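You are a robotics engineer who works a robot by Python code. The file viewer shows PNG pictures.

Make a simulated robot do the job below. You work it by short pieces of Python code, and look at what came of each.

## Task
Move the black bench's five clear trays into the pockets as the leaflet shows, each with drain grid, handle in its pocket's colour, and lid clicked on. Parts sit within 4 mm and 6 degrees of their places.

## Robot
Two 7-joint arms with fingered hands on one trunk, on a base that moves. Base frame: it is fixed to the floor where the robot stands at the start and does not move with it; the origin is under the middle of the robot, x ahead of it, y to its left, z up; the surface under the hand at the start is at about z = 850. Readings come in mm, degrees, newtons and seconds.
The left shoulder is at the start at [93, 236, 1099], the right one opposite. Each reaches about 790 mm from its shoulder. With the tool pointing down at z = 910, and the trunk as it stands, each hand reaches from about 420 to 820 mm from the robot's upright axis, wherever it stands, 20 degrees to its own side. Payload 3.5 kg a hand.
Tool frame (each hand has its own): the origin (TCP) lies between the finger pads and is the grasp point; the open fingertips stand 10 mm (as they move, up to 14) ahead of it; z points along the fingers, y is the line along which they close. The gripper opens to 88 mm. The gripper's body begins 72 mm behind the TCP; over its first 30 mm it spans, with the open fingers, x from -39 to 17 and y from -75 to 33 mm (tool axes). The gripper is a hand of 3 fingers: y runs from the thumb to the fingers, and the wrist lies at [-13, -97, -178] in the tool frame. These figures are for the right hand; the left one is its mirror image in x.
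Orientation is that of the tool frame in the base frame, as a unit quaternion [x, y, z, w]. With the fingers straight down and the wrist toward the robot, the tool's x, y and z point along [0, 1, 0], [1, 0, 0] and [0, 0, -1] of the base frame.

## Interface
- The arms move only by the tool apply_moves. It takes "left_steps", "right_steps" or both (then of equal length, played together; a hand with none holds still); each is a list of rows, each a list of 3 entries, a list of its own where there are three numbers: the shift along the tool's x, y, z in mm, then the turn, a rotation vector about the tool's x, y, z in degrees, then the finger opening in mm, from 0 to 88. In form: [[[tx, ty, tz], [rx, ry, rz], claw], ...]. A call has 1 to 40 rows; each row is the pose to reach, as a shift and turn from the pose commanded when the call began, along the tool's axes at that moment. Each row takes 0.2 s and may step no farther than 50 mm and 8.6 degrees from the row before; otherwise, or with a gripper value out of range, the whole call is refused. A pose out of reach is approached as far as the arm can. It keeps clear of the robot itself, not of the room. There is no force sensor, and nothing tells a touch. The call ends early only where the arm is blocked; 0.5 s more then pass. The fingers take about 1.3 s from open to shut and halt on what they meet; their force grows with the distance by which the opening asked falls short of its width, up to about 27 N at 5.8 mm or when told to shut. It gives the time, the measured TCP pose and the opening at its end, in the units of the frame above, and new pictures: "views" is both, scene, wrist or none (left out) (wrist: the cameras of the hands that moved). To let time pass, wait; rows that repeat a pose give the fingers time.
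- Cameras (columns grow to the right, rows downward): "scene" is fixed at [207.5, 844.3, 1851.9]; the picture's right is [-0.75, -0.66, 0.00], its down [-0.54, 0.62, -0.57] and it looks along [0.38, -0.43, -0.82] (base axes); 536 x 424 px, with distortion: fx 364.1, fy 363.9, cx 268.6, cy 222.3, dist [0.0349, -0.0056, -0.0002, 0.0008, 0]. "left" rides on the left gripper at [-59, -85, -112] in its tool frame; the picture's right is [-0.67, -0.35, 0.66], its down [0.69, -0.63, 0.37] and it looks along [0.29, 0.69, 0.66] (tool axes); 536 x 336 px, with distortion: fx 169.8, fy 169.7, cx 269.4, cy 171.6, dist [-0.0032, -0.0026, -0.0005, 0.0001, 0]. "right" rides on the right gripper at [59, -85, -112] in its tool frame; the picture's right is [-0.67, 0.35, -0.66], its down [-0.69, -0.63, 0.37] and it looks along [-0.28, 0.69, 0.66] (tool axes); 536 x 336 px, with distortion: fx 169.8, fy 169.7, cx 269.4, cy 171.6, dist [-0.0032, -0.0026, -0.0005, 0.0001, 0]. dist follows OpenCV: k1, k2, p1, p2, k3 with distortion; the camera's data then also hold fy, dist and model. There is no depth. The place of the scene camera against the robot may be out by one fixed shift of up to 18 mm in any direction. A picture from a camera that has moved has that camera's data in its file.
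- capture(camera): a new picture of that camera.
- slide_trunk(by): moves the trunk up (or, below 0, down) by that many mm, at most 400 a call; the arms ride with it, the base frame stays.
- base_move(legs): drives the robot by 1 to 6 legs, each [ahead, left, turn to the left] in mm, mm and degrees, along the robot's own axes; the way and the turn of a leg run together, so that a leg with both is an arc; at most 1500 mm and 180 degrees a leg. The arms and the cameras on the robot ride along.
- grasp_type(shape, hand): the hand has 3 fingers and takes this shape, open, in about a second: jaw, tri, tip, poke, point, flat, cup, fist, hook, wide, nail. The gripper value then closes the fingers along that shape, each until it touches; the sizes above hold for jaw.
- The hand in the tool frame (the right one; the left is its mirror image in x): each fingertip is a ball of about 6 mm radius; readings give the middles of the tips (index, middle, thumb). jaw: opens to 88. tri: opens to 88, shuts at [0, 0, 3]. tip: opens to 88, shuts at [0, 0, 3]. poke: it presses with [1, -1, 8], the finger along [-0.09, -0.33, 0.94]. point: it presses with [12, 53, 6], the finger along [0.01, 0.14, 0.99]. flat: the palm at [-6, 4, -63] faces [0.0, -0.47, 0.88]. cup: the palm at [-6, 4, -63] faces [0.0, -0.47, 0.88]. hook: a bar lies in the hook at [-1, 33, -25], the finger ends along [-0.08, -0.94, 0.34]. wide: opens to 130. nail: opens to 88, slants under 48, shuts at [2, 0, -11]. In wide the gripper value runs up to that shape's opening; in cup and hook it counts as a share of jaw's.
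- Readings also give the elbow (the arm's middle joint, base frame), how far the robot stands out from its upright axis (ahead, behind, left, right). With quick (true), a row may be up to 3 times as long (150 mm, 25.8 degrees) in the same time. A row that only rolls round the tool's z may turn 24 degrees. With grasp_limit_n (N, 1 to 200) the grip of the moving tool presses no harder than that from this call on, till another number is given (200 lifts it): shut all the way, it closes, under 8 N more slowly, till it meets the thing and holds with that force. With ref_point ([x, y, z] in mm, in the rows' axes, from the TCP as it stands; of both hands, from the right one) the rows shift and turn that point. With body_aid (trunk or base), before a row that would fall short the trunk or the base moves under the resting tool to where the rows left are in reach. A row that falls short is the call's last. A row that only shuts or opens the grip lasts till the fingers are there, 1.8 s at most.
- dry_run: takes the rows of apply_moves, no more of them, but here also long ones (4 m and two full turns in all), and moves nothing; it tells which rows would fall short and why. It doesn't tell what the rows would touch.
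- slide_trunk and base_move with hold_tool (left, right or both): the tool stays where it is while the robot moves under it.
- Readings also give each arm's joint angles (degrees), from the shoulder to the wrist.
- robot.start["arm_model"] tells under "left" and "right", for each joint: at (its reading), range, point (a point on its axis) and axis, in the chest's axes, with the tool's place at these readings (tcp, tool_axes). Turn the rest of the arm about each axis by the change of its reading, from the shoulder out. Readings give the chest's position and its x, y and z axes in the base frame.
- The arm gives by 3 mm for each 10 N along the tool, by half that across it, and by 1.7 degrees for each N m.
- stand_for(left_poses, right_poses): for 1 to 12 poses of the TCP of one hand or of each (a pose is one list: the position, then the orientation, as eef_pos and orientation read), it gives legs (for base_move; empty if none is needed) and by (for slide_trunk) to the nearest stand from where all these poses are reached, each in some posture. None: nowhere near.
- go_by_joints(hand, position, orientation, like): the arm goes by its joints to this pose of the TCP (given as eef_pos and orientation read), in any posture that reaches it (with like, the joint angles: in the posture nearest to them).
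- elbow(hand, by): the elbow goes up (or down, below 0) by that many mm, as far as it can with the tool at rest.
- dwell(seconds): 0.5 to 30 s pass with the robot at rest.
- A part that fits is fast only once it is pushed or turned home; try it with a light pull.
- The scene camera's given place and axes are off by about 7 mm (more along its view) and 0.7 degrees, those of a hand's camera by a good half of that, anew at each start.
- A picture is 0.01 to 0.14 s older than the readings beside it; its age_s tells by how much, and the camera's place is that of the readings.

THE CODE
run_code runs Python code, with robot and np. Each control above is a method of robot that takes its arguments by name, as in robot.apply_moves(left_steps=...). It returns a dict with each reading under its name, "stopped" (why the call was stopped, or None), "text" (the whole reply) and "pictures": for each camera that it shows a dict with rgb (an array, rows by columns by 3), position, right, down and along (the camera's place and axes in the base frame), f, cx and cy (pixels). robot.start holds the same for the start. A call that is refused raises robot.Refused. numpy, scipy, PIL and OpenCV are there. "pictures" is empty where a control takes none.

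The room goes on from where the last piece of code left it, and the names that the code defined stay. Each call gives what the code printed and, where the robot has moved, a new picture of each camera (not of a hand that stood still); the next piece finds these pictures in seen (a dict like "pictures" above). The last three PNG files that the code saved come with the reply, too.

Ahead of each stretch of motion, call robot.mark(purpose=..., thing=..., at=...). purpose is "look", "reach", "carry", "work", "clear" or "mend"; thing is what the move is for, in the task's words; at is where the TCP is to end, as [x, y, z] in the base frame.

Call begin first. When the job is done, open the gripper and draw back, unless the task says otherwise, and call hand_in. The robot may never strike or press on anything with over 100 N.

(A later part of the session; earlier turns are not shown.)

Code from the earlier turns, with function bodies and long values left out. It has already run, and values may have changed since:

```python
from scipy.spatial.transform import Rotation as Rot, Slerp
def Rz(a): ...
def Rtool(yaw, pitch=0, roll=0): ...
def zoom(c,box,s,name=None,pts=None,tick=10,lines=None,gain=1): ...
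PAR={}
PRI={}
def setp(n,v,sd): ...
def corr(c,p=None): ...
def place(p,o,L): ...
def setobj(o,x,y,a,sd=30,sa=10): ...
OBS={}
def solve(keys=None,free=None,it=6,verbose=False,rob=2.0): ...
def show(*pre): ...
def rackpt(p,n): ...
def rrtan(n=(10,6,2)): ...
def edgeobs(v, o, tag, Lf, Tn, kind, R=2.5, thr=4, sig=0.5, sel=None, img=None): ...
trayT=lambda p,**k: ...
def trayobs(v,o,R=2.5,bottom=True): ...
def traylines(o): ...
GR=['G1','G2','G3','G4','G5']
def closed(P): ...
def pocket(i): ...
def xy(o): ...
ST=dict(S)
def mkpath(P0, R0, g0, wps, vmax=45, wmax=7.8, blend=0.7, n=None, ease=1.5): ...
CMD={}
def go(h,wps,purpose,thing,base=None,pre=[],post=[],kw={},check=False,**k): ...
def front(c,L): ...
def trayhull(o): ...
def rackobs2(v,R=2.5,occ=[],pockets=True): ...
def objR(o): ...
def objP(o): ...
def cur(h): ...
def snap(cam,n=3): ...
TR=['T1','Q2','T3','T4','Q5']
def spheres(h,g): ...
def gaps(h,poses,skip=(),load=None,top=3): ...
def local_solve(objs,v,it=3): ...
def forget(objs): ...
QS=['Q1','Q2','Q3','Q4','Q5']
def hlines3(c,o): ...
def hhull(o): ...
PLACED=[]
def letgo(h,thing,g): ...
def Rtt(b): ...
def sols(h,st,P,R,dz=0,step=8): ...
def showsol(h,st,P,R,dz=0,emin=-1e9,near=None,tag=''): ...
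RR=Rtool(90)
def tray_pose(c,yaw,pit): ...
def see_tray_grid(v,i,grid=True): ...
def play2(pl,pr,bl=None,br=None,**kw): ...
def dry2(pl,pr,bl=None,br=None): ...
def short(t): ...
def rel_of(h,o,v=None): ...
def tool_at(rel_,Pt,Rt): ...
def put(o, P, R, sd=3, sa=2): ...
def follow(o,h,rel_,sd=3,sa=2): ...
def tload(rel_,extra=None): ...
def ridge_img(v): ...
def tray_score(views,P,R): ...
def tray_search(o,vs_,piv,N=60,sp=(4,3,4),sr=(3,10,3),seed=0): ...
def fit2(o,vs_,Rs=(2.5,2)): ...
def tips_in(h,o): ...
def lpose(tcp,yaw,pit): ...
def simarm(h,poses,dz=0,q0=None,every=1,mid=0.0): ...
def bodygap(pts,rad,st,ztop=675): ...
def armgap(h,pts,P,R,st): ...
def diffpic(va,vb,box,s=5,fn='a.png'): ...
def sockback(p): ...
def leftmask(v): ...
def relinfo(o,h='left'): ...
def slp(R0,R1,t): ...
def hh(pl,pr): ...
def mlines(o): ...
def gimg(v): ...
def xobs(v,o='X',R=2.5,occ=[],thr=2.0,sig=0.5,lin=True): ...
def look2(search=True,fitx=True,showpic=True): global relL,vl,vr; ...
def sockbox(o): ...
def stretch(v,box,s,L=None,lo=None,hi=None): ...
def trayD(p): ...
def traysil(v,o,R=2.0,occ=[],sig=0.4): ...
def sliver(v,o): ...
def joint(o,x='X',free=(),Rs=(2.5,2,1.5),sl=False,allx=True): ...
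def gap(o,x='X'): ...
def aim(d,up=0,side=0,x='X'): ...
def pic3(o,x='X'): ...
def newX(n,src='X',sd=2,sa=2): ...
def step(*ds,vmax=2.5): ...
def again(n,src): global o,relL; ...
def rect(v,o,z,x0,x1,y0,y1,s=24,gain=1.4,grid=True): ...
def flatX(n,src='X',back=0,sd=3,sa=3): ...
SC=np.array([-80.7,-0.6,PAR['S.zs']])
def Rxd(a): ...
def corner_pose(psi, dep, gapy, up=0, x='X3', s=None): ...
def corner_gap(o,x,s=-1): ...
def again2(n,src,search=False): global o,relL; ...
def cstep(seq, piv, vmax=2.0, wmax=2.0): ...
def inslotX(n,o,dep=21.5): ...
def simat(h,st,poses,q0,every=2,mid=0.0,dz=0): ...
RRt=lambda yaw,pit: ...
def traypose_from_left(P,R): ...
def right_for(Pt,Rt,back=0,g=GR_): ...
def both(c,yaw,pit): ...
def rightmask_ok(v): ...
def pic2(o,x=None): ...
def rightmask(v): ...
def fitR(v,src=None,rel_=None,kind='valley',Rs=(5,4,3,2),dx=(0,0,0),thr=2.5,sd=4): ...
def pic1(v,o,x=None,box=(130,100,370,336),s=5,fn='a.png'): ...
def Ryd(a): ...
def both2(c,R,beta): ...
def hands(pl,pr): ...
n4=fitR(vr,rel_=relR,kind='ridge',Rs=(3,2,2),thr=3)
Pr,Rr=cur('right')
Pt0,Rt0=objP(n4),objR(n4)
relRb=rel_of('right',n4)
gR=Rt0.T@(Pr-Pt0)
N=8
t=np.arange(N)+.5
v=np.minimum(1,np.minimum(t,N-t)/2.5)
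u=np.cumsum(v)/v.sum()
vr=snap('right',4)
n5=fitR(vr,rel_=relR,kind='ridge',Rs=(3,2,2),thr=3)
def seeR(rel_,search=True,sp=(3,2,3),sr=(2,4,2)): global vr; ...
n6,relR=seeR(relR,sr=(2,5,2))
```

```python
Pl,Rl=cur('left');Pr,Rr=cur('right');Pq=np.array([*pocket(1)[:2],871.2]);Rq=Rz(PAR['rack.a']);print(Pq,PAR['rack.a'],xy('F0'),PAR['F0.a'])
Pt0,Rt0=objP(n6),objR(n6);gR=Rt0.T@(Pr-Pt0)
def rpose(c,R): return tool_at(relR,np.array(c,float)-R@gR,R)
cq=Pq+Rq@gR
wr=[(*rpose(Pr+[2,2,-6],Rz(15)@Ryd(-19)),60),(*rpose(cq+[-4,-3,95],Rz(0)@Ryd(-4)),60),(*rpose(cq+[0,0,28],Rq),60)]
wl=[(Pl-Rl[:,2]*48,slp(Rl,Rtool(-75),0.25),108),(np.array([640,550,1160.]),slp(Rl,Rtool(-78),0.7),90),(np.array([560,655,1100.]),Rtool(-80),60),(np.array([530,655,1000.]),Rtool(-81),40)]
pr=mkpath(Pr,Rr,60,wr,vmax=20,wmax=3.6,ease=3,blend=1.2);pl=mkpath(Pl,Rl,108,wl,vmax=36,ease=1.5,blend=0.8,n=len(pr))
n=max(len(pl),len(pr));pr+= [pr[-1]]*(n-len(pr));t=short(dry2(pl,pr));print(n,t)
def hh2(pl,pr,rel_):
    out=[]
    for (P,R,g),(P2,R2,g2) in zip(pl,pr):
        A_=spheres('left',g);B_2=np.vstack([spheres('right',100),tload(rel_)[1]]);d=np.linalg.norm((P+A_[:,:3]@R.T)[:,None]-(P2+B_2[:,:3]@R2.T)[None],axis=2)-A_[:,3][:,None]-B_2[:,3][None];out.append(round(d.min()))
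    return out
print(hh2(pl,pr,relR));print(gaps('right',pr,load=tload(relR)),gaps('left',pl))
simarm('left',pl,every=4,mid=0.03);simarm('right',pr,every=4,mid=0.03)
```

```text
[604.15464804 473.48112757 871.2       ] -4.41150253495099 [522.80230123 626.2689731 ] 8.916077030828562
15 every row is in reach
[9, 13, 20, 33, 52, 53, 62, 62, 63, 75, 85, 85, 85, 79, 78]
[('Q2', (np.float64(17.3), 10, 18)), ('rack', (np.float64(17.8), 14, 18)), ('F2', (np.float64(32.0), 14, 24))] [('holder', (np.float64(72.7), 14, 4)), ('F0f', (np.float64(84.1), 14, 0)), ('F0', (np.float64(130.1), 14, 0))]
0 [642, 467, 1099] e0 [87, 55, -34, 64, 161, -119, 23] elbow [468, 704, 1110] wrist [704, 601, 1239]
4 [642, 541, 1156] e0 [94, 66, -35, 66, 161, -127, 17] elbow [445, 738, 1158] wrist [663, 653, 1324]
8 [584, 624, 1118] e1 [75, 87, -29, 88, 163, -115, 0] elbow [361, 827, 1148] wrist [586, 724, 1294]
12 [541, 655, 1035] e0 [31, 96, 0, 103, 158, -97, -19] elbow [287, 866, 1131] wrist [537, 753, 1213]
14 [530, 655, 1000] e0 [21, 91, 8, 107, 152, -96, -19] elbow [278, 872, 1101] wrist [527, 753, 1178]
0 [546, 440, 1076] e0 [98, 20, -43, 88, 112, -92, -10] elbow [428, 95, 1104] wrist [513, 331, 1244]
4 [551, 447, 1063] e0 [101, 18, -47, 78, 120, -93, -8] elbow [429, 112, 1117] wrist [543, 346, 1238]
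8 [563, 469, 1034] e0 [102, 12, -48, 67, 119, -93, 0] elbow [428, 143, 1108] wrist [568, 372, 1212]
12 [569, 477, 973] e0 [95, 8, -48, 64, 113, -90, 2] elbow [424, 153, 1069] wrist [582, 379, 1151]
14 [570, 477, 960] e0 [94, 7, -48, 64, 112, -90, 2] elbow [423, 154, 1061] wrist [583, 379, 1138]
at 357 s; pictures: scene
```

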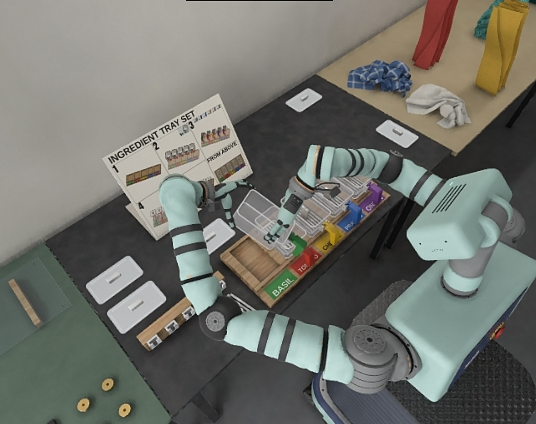

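```python
for wl in ([(Pl-Rl[:,2]*45,slp(Rl,Rtool(-70),0.3),108),(np.array([610,560,1120.]),slp(Rl,Rtool(-68),0.9),90),(np.array([545,635,1050.]),Rtool(-72),60),(np.array([526,640,985.]),Rtool(-79),40)],):
    pl=mkpath(Pl,Rl,108,wl,vmax=36,ease=1.5,blend=0.8,n=len(pr));print(len(pl),short(dry2(pl,pr)),hh2(pl,pr,relR),gaps('left',pl))
    for mid in (0,0.1):
        q=simarm('left',pl,every=2,mid=mid)
    simarm('left',[(np.array([523,626,z]),Rtool(-81),0) for z in (950,900)]+[(np.array([604,473,z]),Rtool(-94),0) for z in (1000,920)],q0=q,mid=0.05)
```

```text
15 every row is in reach [8, 13, 11, 16, 17, 22, 34, 33, 23, 29, 45, 58, 62, 60, 60] [('holder', (np.float64(58.2), 14, 4)), ('F0f', (np.float64(69.7), 14, 4)), ('F0', (np.float64(115.1), 14, 0))]
0 [641, 467, 1098] e0 [87, 57, -37, 64, 161, -117, 22] elbow [466, 708, 1114] wrist [702, 601, 1238]
2 [653, 486, 1128] e0 [92, 59, -37, 64, 156, -119, 21] elbow [462, 712, 1140] wrist [687, 609, 1286]
4 [629, 528, 1124] e0 [85, 69, -32, 80, 151, -114, 19] elbow [432, 762, 1134] wrist [636, 638, 1294]
6 [604, 567, 1113] e0 [76, 78, -26, 92, 148, -110, 15] elbow [394, 803, 1130] wrist [589, 666, 1290]
8 [578, 597, 1086] e0 [63, 86, -18, 100, 149, -104, 8] elbow [354, 835, 1123] wrist [562, 695, 1263]
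10 [552, 627, 1057] e0 [43, 93, -6, 105, 151, -96, -4] elbow [306, 859, 1128] wrist [535, 723, 1235]
12 [535, 638, 1016] e0 [25, 93, 5, 109, 150, -91, -13] elbow [283, 870, 1114] wrist [523, 735, 1194]
14 [526, 640, 985] e0 [19, 90, 8, 111, 147, -91, -17] elbow [276, 873, 1093] wrist [520, 738, 1163]
0 [641, 467, 1098] e0 [85, 54, -31, 64, 159, -121, 25] elbow [469, 702, 1103] wrist [702, 601, 1238]
2 [653, 486, 1128] e0 [91, 57, -33, 64, 155, -122, 23] elbow [465, 707, 1132] wrist [687, 609, 1286]
4 [629, 528, 1124] e0 [86, 70, -35, 80, 152, -113, 18] elbow [430, 764, 1139] wrist [636, 638, 1294]
6 [604, 567, 1113] e0 [80, 81, -33, 92, 149, -105, 11] elbow [386, 808, 1145] wrist [589, 666, 1290]
8 [578, 597, 1086] e0 [66, 89, -25, 100, 150, -99, 3] elbow [346, 838, 1139] wrist [562, 695, 1263]
10 [552, 627, 1057] e0 [43, 94, -6, 105, 151, -95, -4] elbow [305, 860, 1129] wrist [535, 723, 1235]
12 [535, 638, 1016] e0 [26, 90, 7, 109, 148, -96, -9] elbow [288, 869, 1097] wrist [523, 735, 1194]
14 [526, 640, 985] e0 [20, 87, 9, 111, 147, -94, -14] elbow [279, 872, 1082] wrist [520, 738, 1163]
0 [523, 626, 950] e0 [20, 84, 4, 113, 141, -91, -17] elbow [282, 870, 1062] wrist [520, 724, 1128]
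1 [523, 626, 900] e0 [17, 79, 1, 114, 134, -87, -21] elbow [276, 868, 1034] wrist [520, 724, 1078]
2 [604, 473, 1000] e0 [72, 63, -35, 95, 140, -101, -8] elbow [435, 758, 1072] wrist [623, 569, 1178]
3 [604, 473, 920] e0 [63, 61, -35, 96, 130, -94, -15] elbow [423, 762, 1028] wrist [623, 569, 1098]
at 357 s; pictures: scene
```

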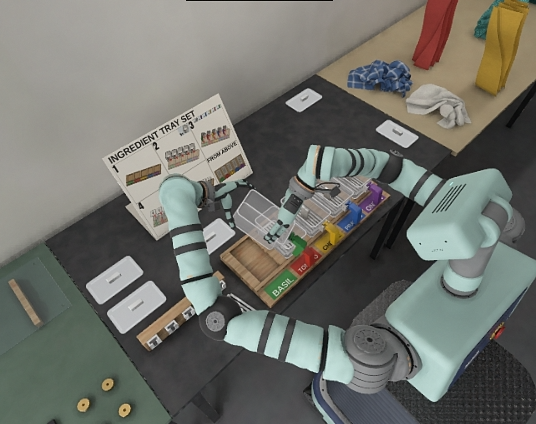

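```python
wl=[(Pl-Rl[:,2]*48,slp(Rl,Rtool(-70),0.3),108),(np.array([635,560,1140.]),slp(Rl,Rtool(-68),0.9),90),(np.array([555,645,1055.]),Rtool(-72),60),(np.array([526,642,985.]),Rtool(-79),40)]
pl=mkpath(Pl,Rl,108,wl,vmax=36,ease=1.5,blend=0.8,n=len(pr));t=short(dry2(pl,pr));d=hh2(pl,pr,relR);print(len(pl),t,d)
assert 'every row' in t and min(d[3:])>20
robot.mark(purpose='carry',thing='BASIL tray with green handle',at=[float(x) for x in pr[-1][0].round()])
play2(pl,pr,(Pl,Rl),(Pr,Rr));print(ST['left_elbow'],ST['right_elbow'])
n7,relR=seeR(relR);vl=snap('left',4)
```

```text
15 every row is in reach [8, 14, 17, 25, 34, 38, 42, 51, 41, 43, 58, 66, 67, 62, 62]
left pos [526.9 640.9 986.1] yaw -78.7 z-axis [ 0.001  0.006 -1.   ] gap 39.2 q [18, 90, 10, 111, 147, -92, -16] stopped None t 360.0
right pos [570.  477.  959.7] yaw 85.8 z-axis [-0.046  0.004 -0.999] gap 87.1 q [95, 9, -50, 65, 113, -88, 3] stopped None t 360.0
[275.1, 872.0, 1093.2] [426.6, 147.0, 1067.1]
[(574, [1.0, 1.9, -2.7, 0.2, -3.8, -0.4]), (574, [0.9, 1.9, -2.5, 0.1, -3.7, -0.3]), (573, [1.1, 1.8, -2.4, 0.2, -3.6, -0.2])]
n7. x=607.89(0.21) y=472.26(0.17) a=-4.19(0.16) z=901.31(0.24) rx=0.05(0.13) ry=-3.02(0.15)
{'top': (29, 0.22), 'bot': (28, 0.31)}
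right [[-41.1, 49.6, 60.9], [-25.4, 46.7, 56.3], [-33.7, -48.9, 60.9]]
[-40.3  -0.4  57.7] [-0.1 -5.5 -0.2] 87.1
at 360 s; pictures: scene, right, left, a.png
```

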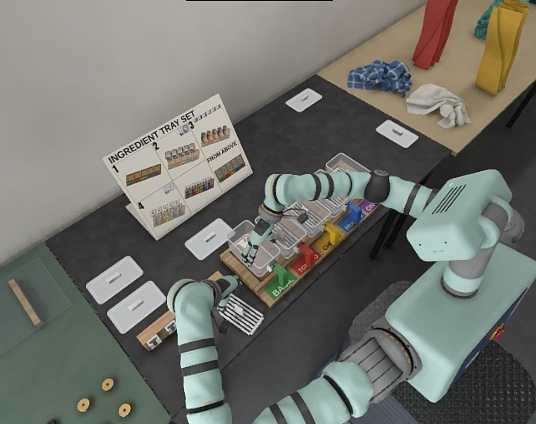

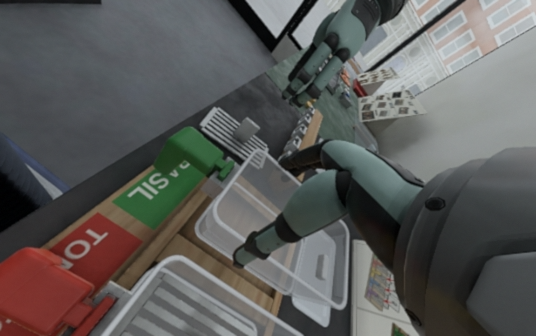

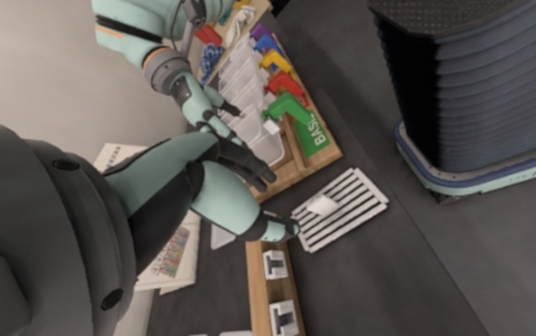

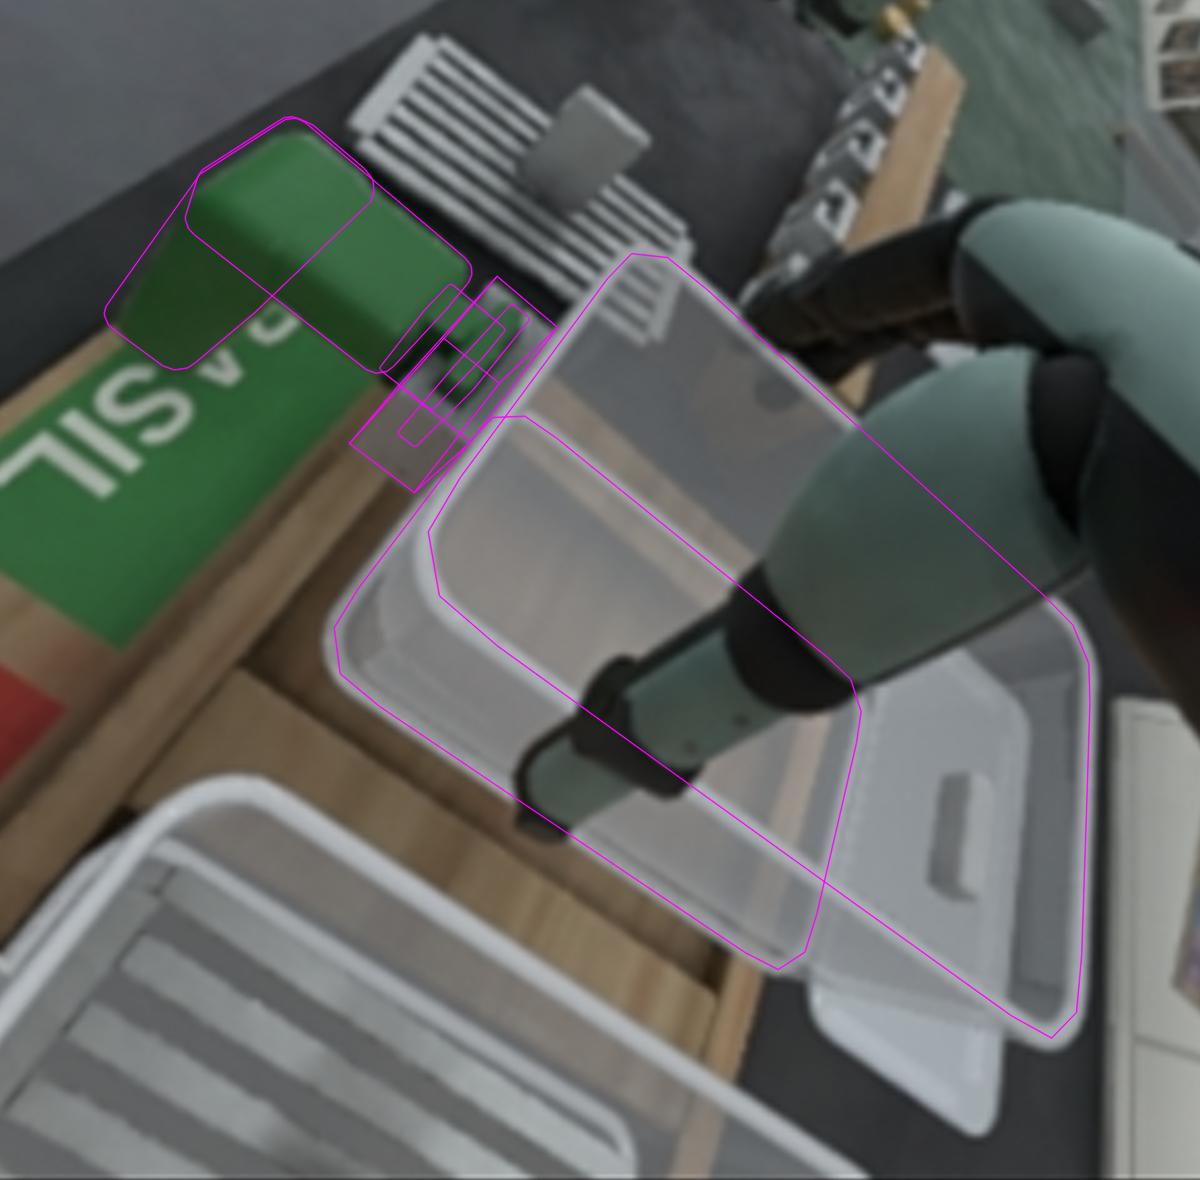

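```python
def regR(v,n,x='XE'):
    for R_ in (3,2.5,2):
        inslotX(x,n);occ=[trayhull(t) for t in QS]+[trayhull(n)]+hhull(x)+sum([hhull(h_) for h_ in PLACED],[])
        rackobs2(v,R_,occ,pockets=True);trayobs(v,n,2);edgeobs(v,'Q2','top',trayT,rrtan(),'ridge',R_)
        solve(keys=[k for k in OBS if k[0]==v],free=lambda q:q.split('.')[0] in (n,v),it=4)
    show(n+'.',v+'.');print({k[1]+k[2]:(len(OBS[k](PAR)),round(float(np.median(np.abs(OBS[k](PAR)))),2)) for k in OBS if k[0]==v and len(k)==3})
regR(vr,n7);relR=rel_of('right',n7)
c=corr(vr);L=traylines(n7)[:2]+traylines('Q2')[:2]+[closed(place(PAR,'rack',[rackpt(PAR,f'{k}{i}{n}') for n in ('FR','BR','BL','FL')])) for k in 'LP' for i in (1,2)]
zoom(c,(40,110,370,336),4,'a.png',lines=front(c,L),tick=0);print(pocket(1))
```

```text
n7. x=607.59(0.25) y=473.48(0.22) a=-4.16(0.16) z=900.93(0.58) rx=0.16(0.15) ry=-3.06(0.18)
r183. t0=-0.46(0.35) r0=-0.11(0.10) t1=-0.50(0.36) r1=-0.09(0.09) t2=0.82(0.41) r2=0.03(0.08)
{'n7top': (30, 0.25), 'n7bot': (28, 0.31), 'rackL1': (11, 0.13), 'rackP1': (8, 0.29), 'rackL2': (8, 0.19), 'Q2top': (15, 0.42)}
[604.15464804 473.48112757 869.83092898]
at 360 s; pictures: a.png
```

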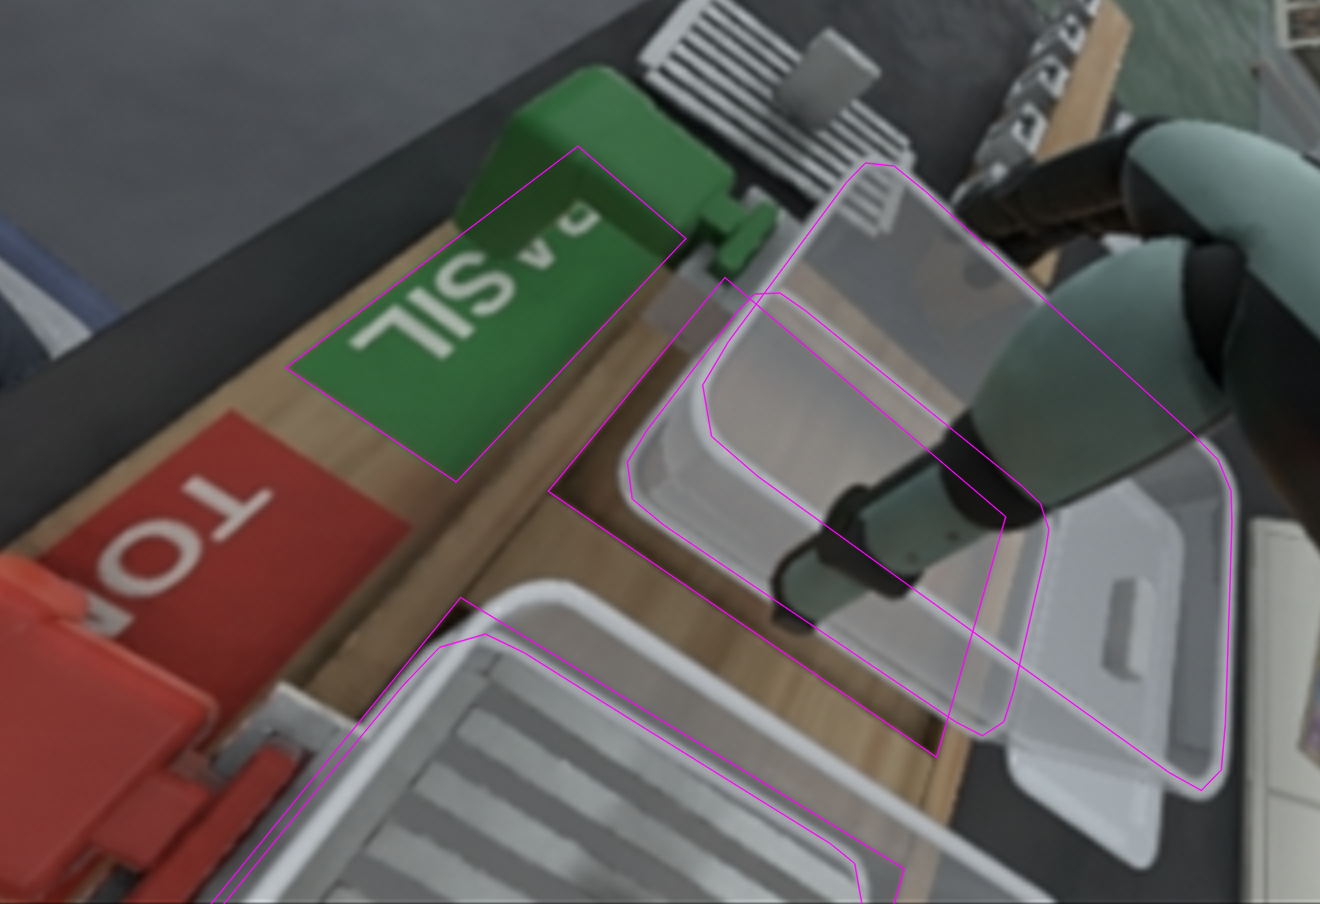

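```python
Pq=np.array([*pocket(1)[:2],871.2]);Ta=tool_at(relR,Pq+[0,0,17],Rq);Tb=tool_at(relR,Pq+[0,0,0.3],Rq)
go('right',[(*Ta,60),(*Tb,60)],'carry','BASIL tray with green handle',vmax=8,wmax=2,blend=0.4,ease=1.5,check=True)
n8,relR=seeR(relR,search=False);regR(vr,n8);relR=rel_of('right',n8)
c=corr(vr);L=traylines(n8)[:2]+[closed(place(PAR,'rack',[rackpt(PAR,f'{k}{i}{n}') for n in ('FR','BR','BL','FL')])) for k in 'LP' for i in (1,2)]
zoom(c,(40,110,370,336),4,'a.png',lines=front(c,L),tick=0);print(pocket(1))
```

```text
right pos [570.  477.7 932.7] yaw 85.4 z-axis [-0.098  0.002 -0.995] gap 86.9 q [92, 7, -51, 62, 113, -87, 1] stopped None t 361.6
n8. x=603.87(0.20) y=473.69(0.17) a=-5.46(0.15) z=871.32(0.25) rx=-0.31(0.12) ry=-0.06(0.15)
{'top': (30, 0.42), 'bot': (30, 0.33)}
right [[-40.3, 50.0, 60.4], [-25.2, 46.6, 58.6], [-34.8, -50.1, 61.0]]
[-40.1  -0.4  58.4] [ 0.  -5.6  0.7] 86.9
n8. x=604.00(0.25) y=473.18(0.26) a=-5.43(0.17) z=871.17(0.58) rx=-0.31(0.16) ry=-0.00(0.18)
r185. t0=0.05(0.33) r0=-0.04(0.11) t1=0.63(0.33) r1=0.05(0.09) t2=-0.22(0.41) r2=-0.02(0.08)
{'n8top': (29, 0.41), 'n8bot': (30, 0.32), 'rackL1': (9, 0.15), 'rackP1': (1, 0.07), 'rackL2': (8, 0.12), 'Q2top': (11, 0.45)}
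[604.15464804 473.48112757 869.83092898]
at 362 s; pictures: scene, right, a.png
```

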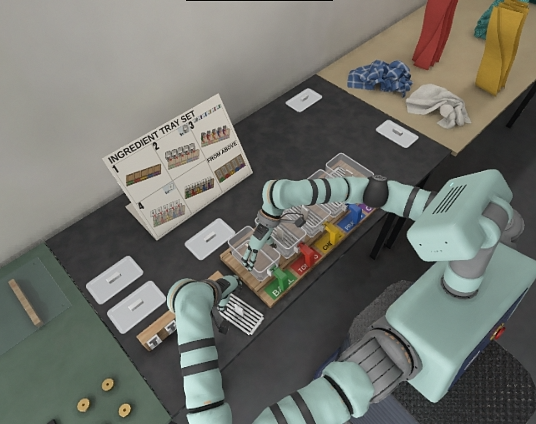

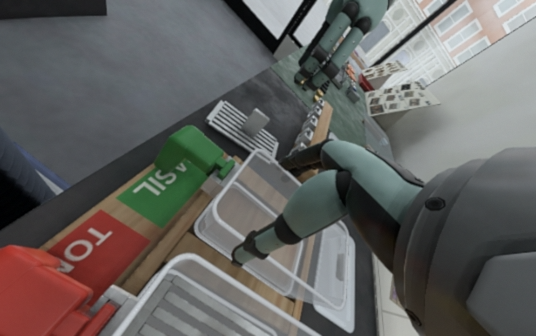

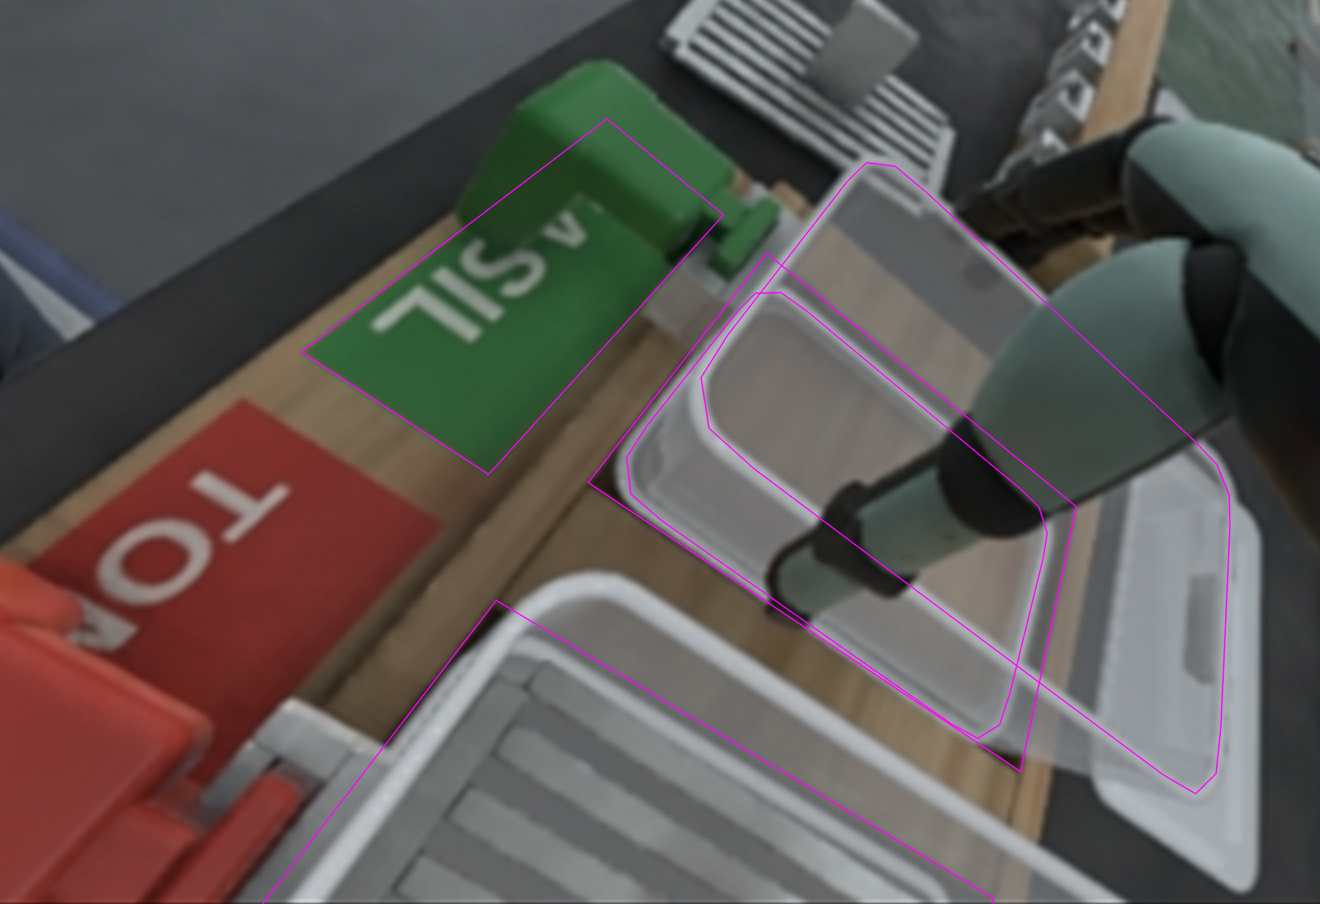

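```python
letgo('right','BASIL tray with green handle',105)
vr=snap('right',4);rightmask(vr)
forget(['Q1'])
setobj('Q1',*xy(n8),PAR[n8+'.a'],3,3);setp('Q1.z',871.15,0.3)
for k in ('rx','ry'): PAR.pop('Q1.'+k,None)
regR(vr,'Q1');tips_in('right','Q1')
c=corr(vr);L=traylines('Q1')[:2]+hlines3(c,'XE')
zoom(c,(40,110,370,336),4,'a.png',lines=front(c,L),tick=0);print(TR,QS,GR,PLACED)
```

```text
right pos [570.2 477.6 932.3] yaw 85.4 z-axis [-0.096  0.002 -0.995] gap 105.4 q [92, 7, -51, 62, 113, -87, 1] stopped None t 363.2
[[4.8, 57.6, -2.0], [-10.4, 57.3, -2.9], [1.3, -59.2, -4.3]]
Q1. x=603.47(0.20) y=474.02(0.17) a=-4.79(0.16) z=871.12(0.27)
r186. t0=-0.57(0.29) r0=-0.05(0.09) t1=-0.15(0.24) r1=0.05(0.07) t2=0.51(0.24) r2=0.29(0.07)
{'rackL1': (9, 0.57), 'rackP1': (2, 0.55), 'rackL2': (8, 0.68), 'Q1top': (27, 0.47), 'Q1bot': (28, 0.48), 'Q2top': (13, 1.59)}
right [[-39.1, 58.3, 63.3], [-23.9, 58.1, 62.8], [-34.8, -58.5, 66.0]]
['Q2', 'Q5', 'Q4', 'Q3'] ['Q2', 'Q3', 'Q4', 'Q5'] ['F4', 'F5', 'F3', 'F2', 'F0'] ['J2', 'J3', 'J4', 'J5']
at 363 s; pictures: scene, right, a.png
```

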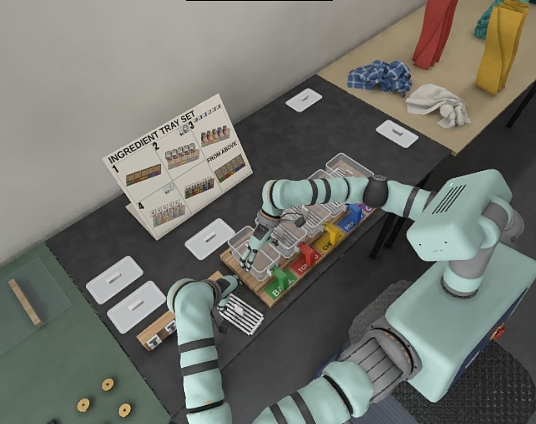

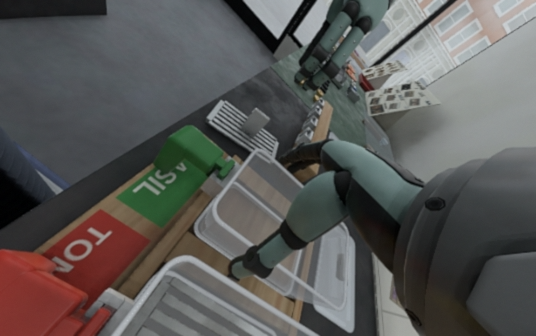

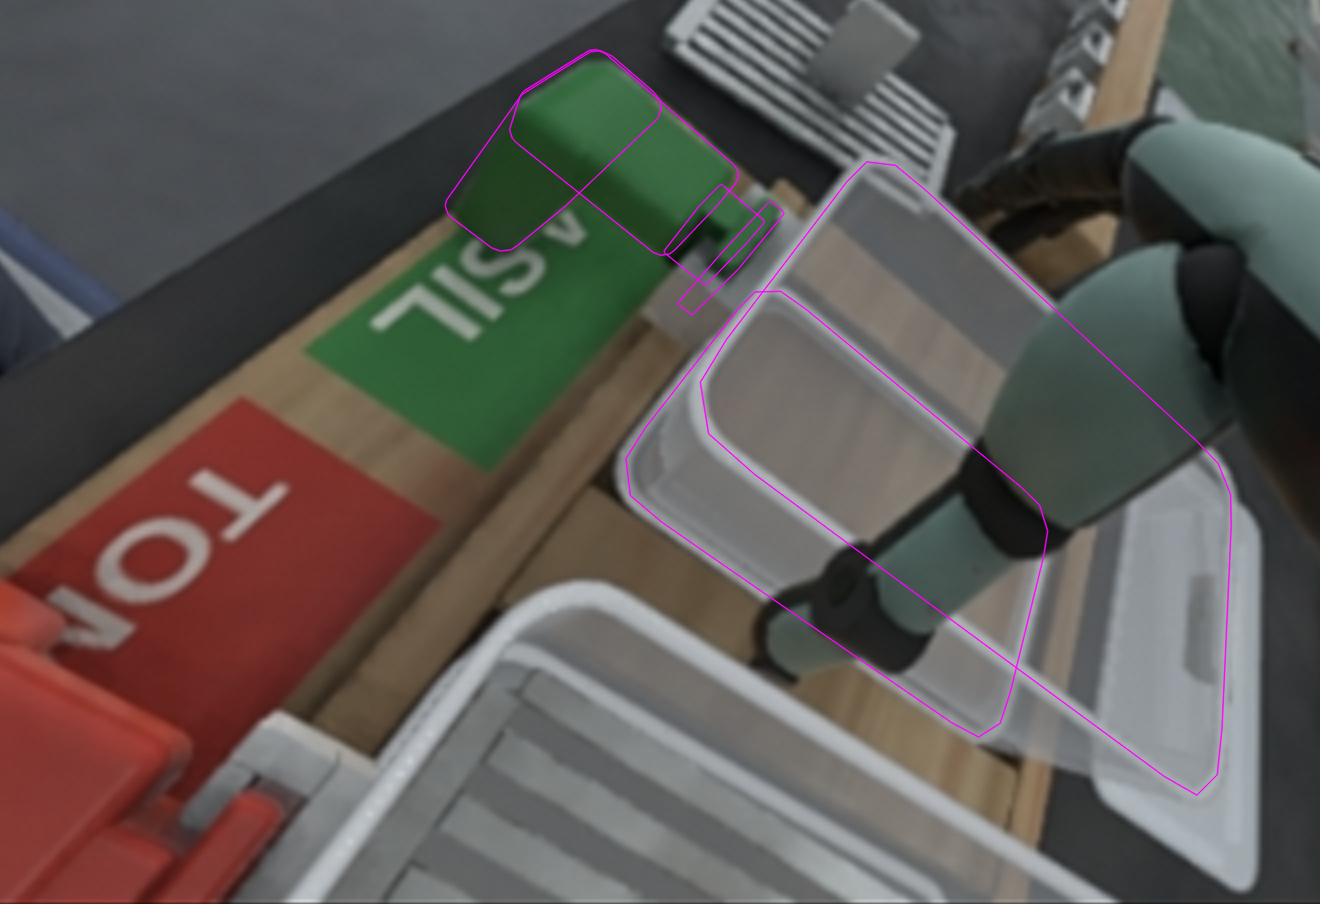

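```python
TR.insert(0,'Q1');QS.insert(0,'Q1')
Pc,Rc=CMD['right']
go('right',[(Pc+[0,0,32],Rc,97),(Pc+[-5,-25,95],Rtool(84),90)],'clear','BASIL tray with green handle',base=CMD['right'],pre=[(Pc,Rc,97)],vmax=30,blend=0.5,check=True)
vr=snap('right',4);print(ST['right_elbow'])
for q in ('Q1','Q2'):
    forget([q]);setobj(q,*xy(q),PAR[q+'.a'],3,3);PRI[q+'.z']=(871.15,0.25)
put('XE',place(PAR,'Q1',SC+[0,0,4.5]),objR('Q1'))
for R_ in (3,2.5,2):
    occ=sum([hhull(h_) for h_ in PLACED+['XE']],[])
    rackobs2(vr,2.5,[trayhull(t) for t in QS]+occ,pockets=False)
    for q in ('Q1','Q2','Q3'): trayobs(vr,q,R_)
    local_solve(['Q1','Q2'],vr)
show('Q1.','Q2.',vr+'.');print(pocket(1),pocket(2))
c=corr(vr);zoom(c,(60,90,380,336),4,'a.png',lines=front(c,traylines('Q1')[:2]+traylines('Q2')[:2]),tick=0)
```

```text
right pos [ 563.6  453.1 1028.1] yaw 84.0 z-axis [-0.01  -0.005 -1.   ] gap 89.1 q [100, 15, -48, 72, 118, -93, 11] stopped None t 365.5
[428.8, 124.2, 1106.3]
Q1. x=599.07(0.99) y=474.04(2.14) a=-3.65(2.83) z=871.15(0.25)
Q2. x=595.06(0.23) y=363.09(0.28) a=-4.65(0.19) z=871.13(0.23)
r187. t0=-0.08(0.42) r0=0.02(0.10) t1=-0.57(0.39) r1=0.12(0.09) t2=-0.09(0.36) r2=-0.02(0.10)
[604.15464804 473.48112757 869.83092898] [595.68926857 363.75169436 869.83092898]
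at 366 s; pictures: scene, right, a.png
```

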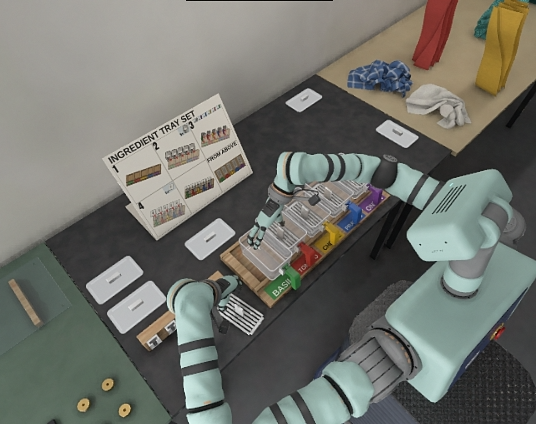

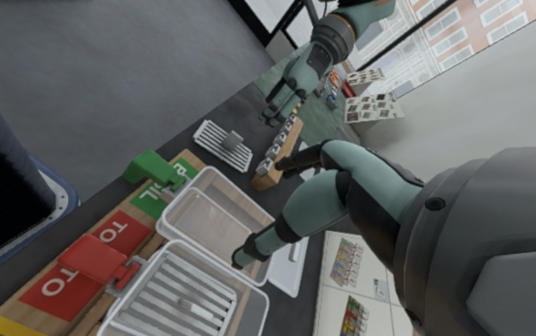

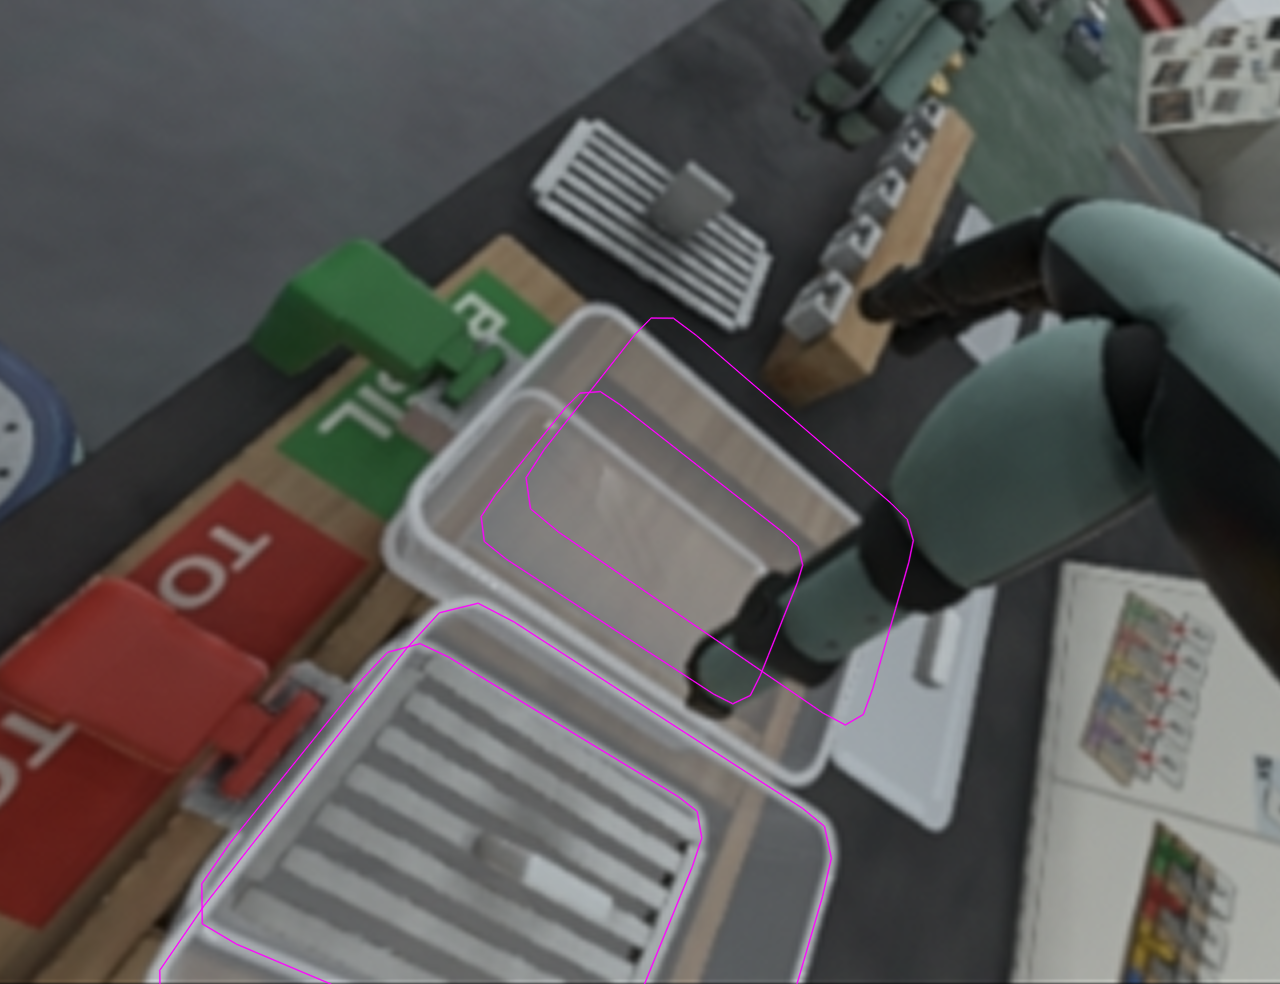

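```python
vl=snap('left',4);vs=snap('scene');rightmask(vr)
put('p1',np.array([585,462,880.]),Rz(-4.4),15,6)
tray_search('p1',[vr],np.array([0,0,35.]),sp=(8,8,5),sr=(5,5,5))
fit2('p1',[vr]);inslotX('XE','p1')
c=corr(vr);zoom(c,(60,90,380,336),4,'a.png',lines=front(c,traylines('p1')[:2]+sockbox('p1')+hlines3(c,'XE')),tick=0)
c=corr(vl);zoom(c,(180,30,400,220),5,'b.png',lines=front(c,traylines('p1')[:2]+sockbox('p1')),tick=0)
print(ST['right_fingertips'])
```

```text
[(541, [-6.7, -11.0, 2.8, -0.7, 0.7, -0.4]), (540, [-6.4, -10.9, 2.3, -0.4, 1.0, -0.2]), (513, [-6.7, -10.4, 1.8, -0.3, 1.3, 0.8])]
p1. x=576.77(0.36) y=451.69(0.23) a=-4.46(0.19) z=882.11(0.53) rx=-0.41(0.18) ry=1.11(0.30)
r187. t0=-0.08(0.36) r0=0.02(0.08) t1=-0.58(0.36) r1=0.12(0.08) t2=-0.09(0.35) r2=-0.02(0.07)
[[5.2, 50.0, 2.5], [-9.9, 51.0, 3.1], [0.5, -50.7, 0.6]]
at 366 s; pictures: a.png, b.png
```

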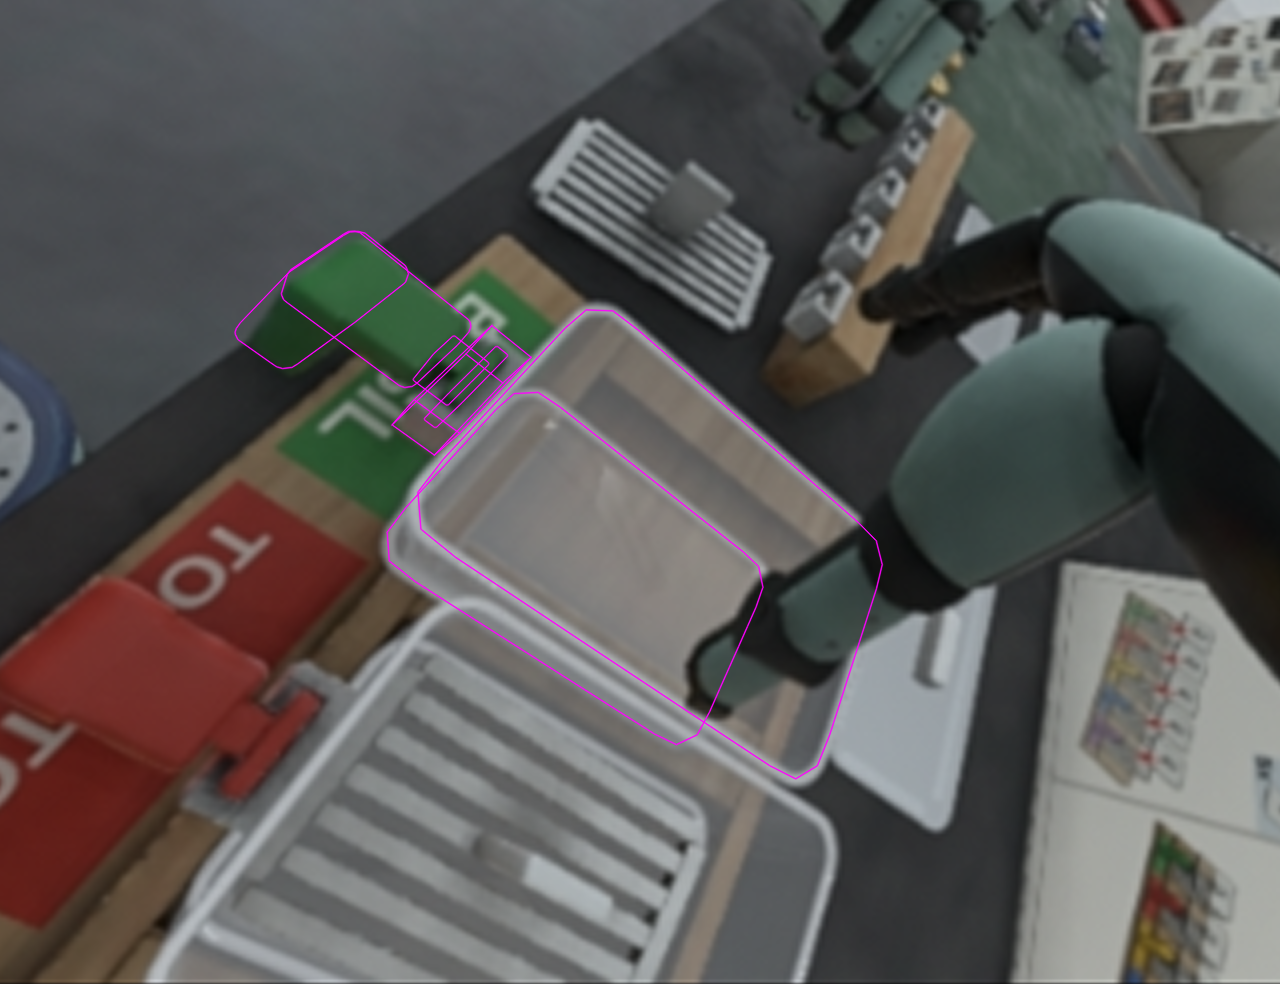

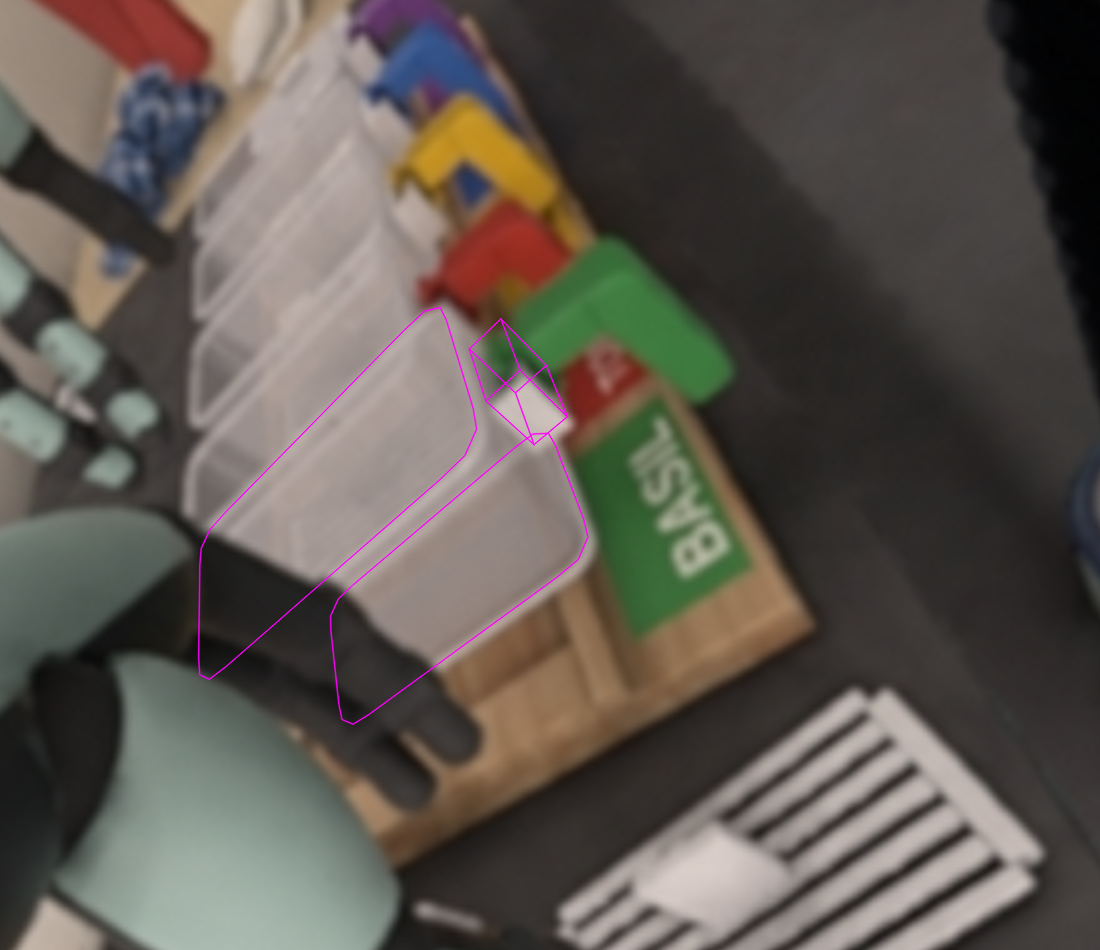

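```python
leftmask(vl)
setp('p1.z',880.4,0.7);setp('p1.rx',0,0.6);setp('p1.ry',0,0.6)
for R_ in (2.5,2,2):
    inslotX('XE','p1');occ=sum([hhull(h_) for h_ in PLACED+['XE']],[])
    for v in (vr,vl):
        rackobs2(v,2.5,[trayhull(t) for t in QS[1:]+['p1']]+occ,pockets=False);trayobs(v,'p1',R_)
    trayobs(vr,'Q2',R_);OBS.pop((vr,'Q1','top'),None);OBS.pop((vr,'Q1','bot'),None)
    solve(keys=[k for k in OBS if k[0] in (vl,vr)],free=lambda q:q.split('.')[0] in ('p1','Q2',vl,vr),it=3)
show('p1.','Q2.',vr+'.',vl+'.');print('BASIL in TOMATO frame',(objR('Q2').T@(objP('p1')-objP('Q2'))).round(1),'in pocket',(Rq.T@(objP('p1')-Pq)).round(1))
def rrdist(p,hl,hw,r):
    q=np.abs(p[...,:2])-[hl-r,hw-r];return np.linalg.norm(np.maximum(q,0),axis=-1)+np.minimum(q.max(-1),0)-r
for x in (-50,-54,-56,-58,-60):
    print(x,[round(float(rrdist(objR('Q2').T@(place(PAR,'p1',[x,y,57])-objP('Q2')),73.6,43.7,12.9))-6.5,1) for y in (-58,-55,-52,-49)])
c=corr(vr);zoom(c,(110,170,300,300),7,'a.png',lines=front(c,traylines('p1')[:2]+traylines('Q2')[:2]),tick=0)
```

```text
p1. x=578.21(0.27) y=452.12(0.25) a=-4.81(0.18) z=880.87(0.31) rx=-0.19(0.14) ry=0.01(0.18)
Q2. x=595.11(0.22) y=363.11(0.25) a=-4.63(0.19) z=871.09(0.23)
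r187. t0=-0.14(0.40) r0=-0.03(0.09) t1=-0.36(0.37) r1=0.13(0.08) t2=-0.03(0.31) r2=-0.03(0.09)
l188. t0=-0.04(0.51) r0=0.00(0.09) t1=0.49(0.50) r1=0.03(0.09) t2=-0.28(0.51) r2=-0.05(0.12)
BASIL in TOMATO frame [-24.   87.4   9.8] in pocket [-24.2 -23.3   9.7]
-50 [-5.9, -5.8, -5.1, -3.8]
-54 [-1.9, -1.8, -1.2, -0.2]
-56 [0.1, 0.2, 0.7, 1.6]
-58 [2.1, 2.2, 2.6, 3.5]
-60 [4.1, 4.2, 4.6, 5.4]
at 366 s; pictures: a.png
```

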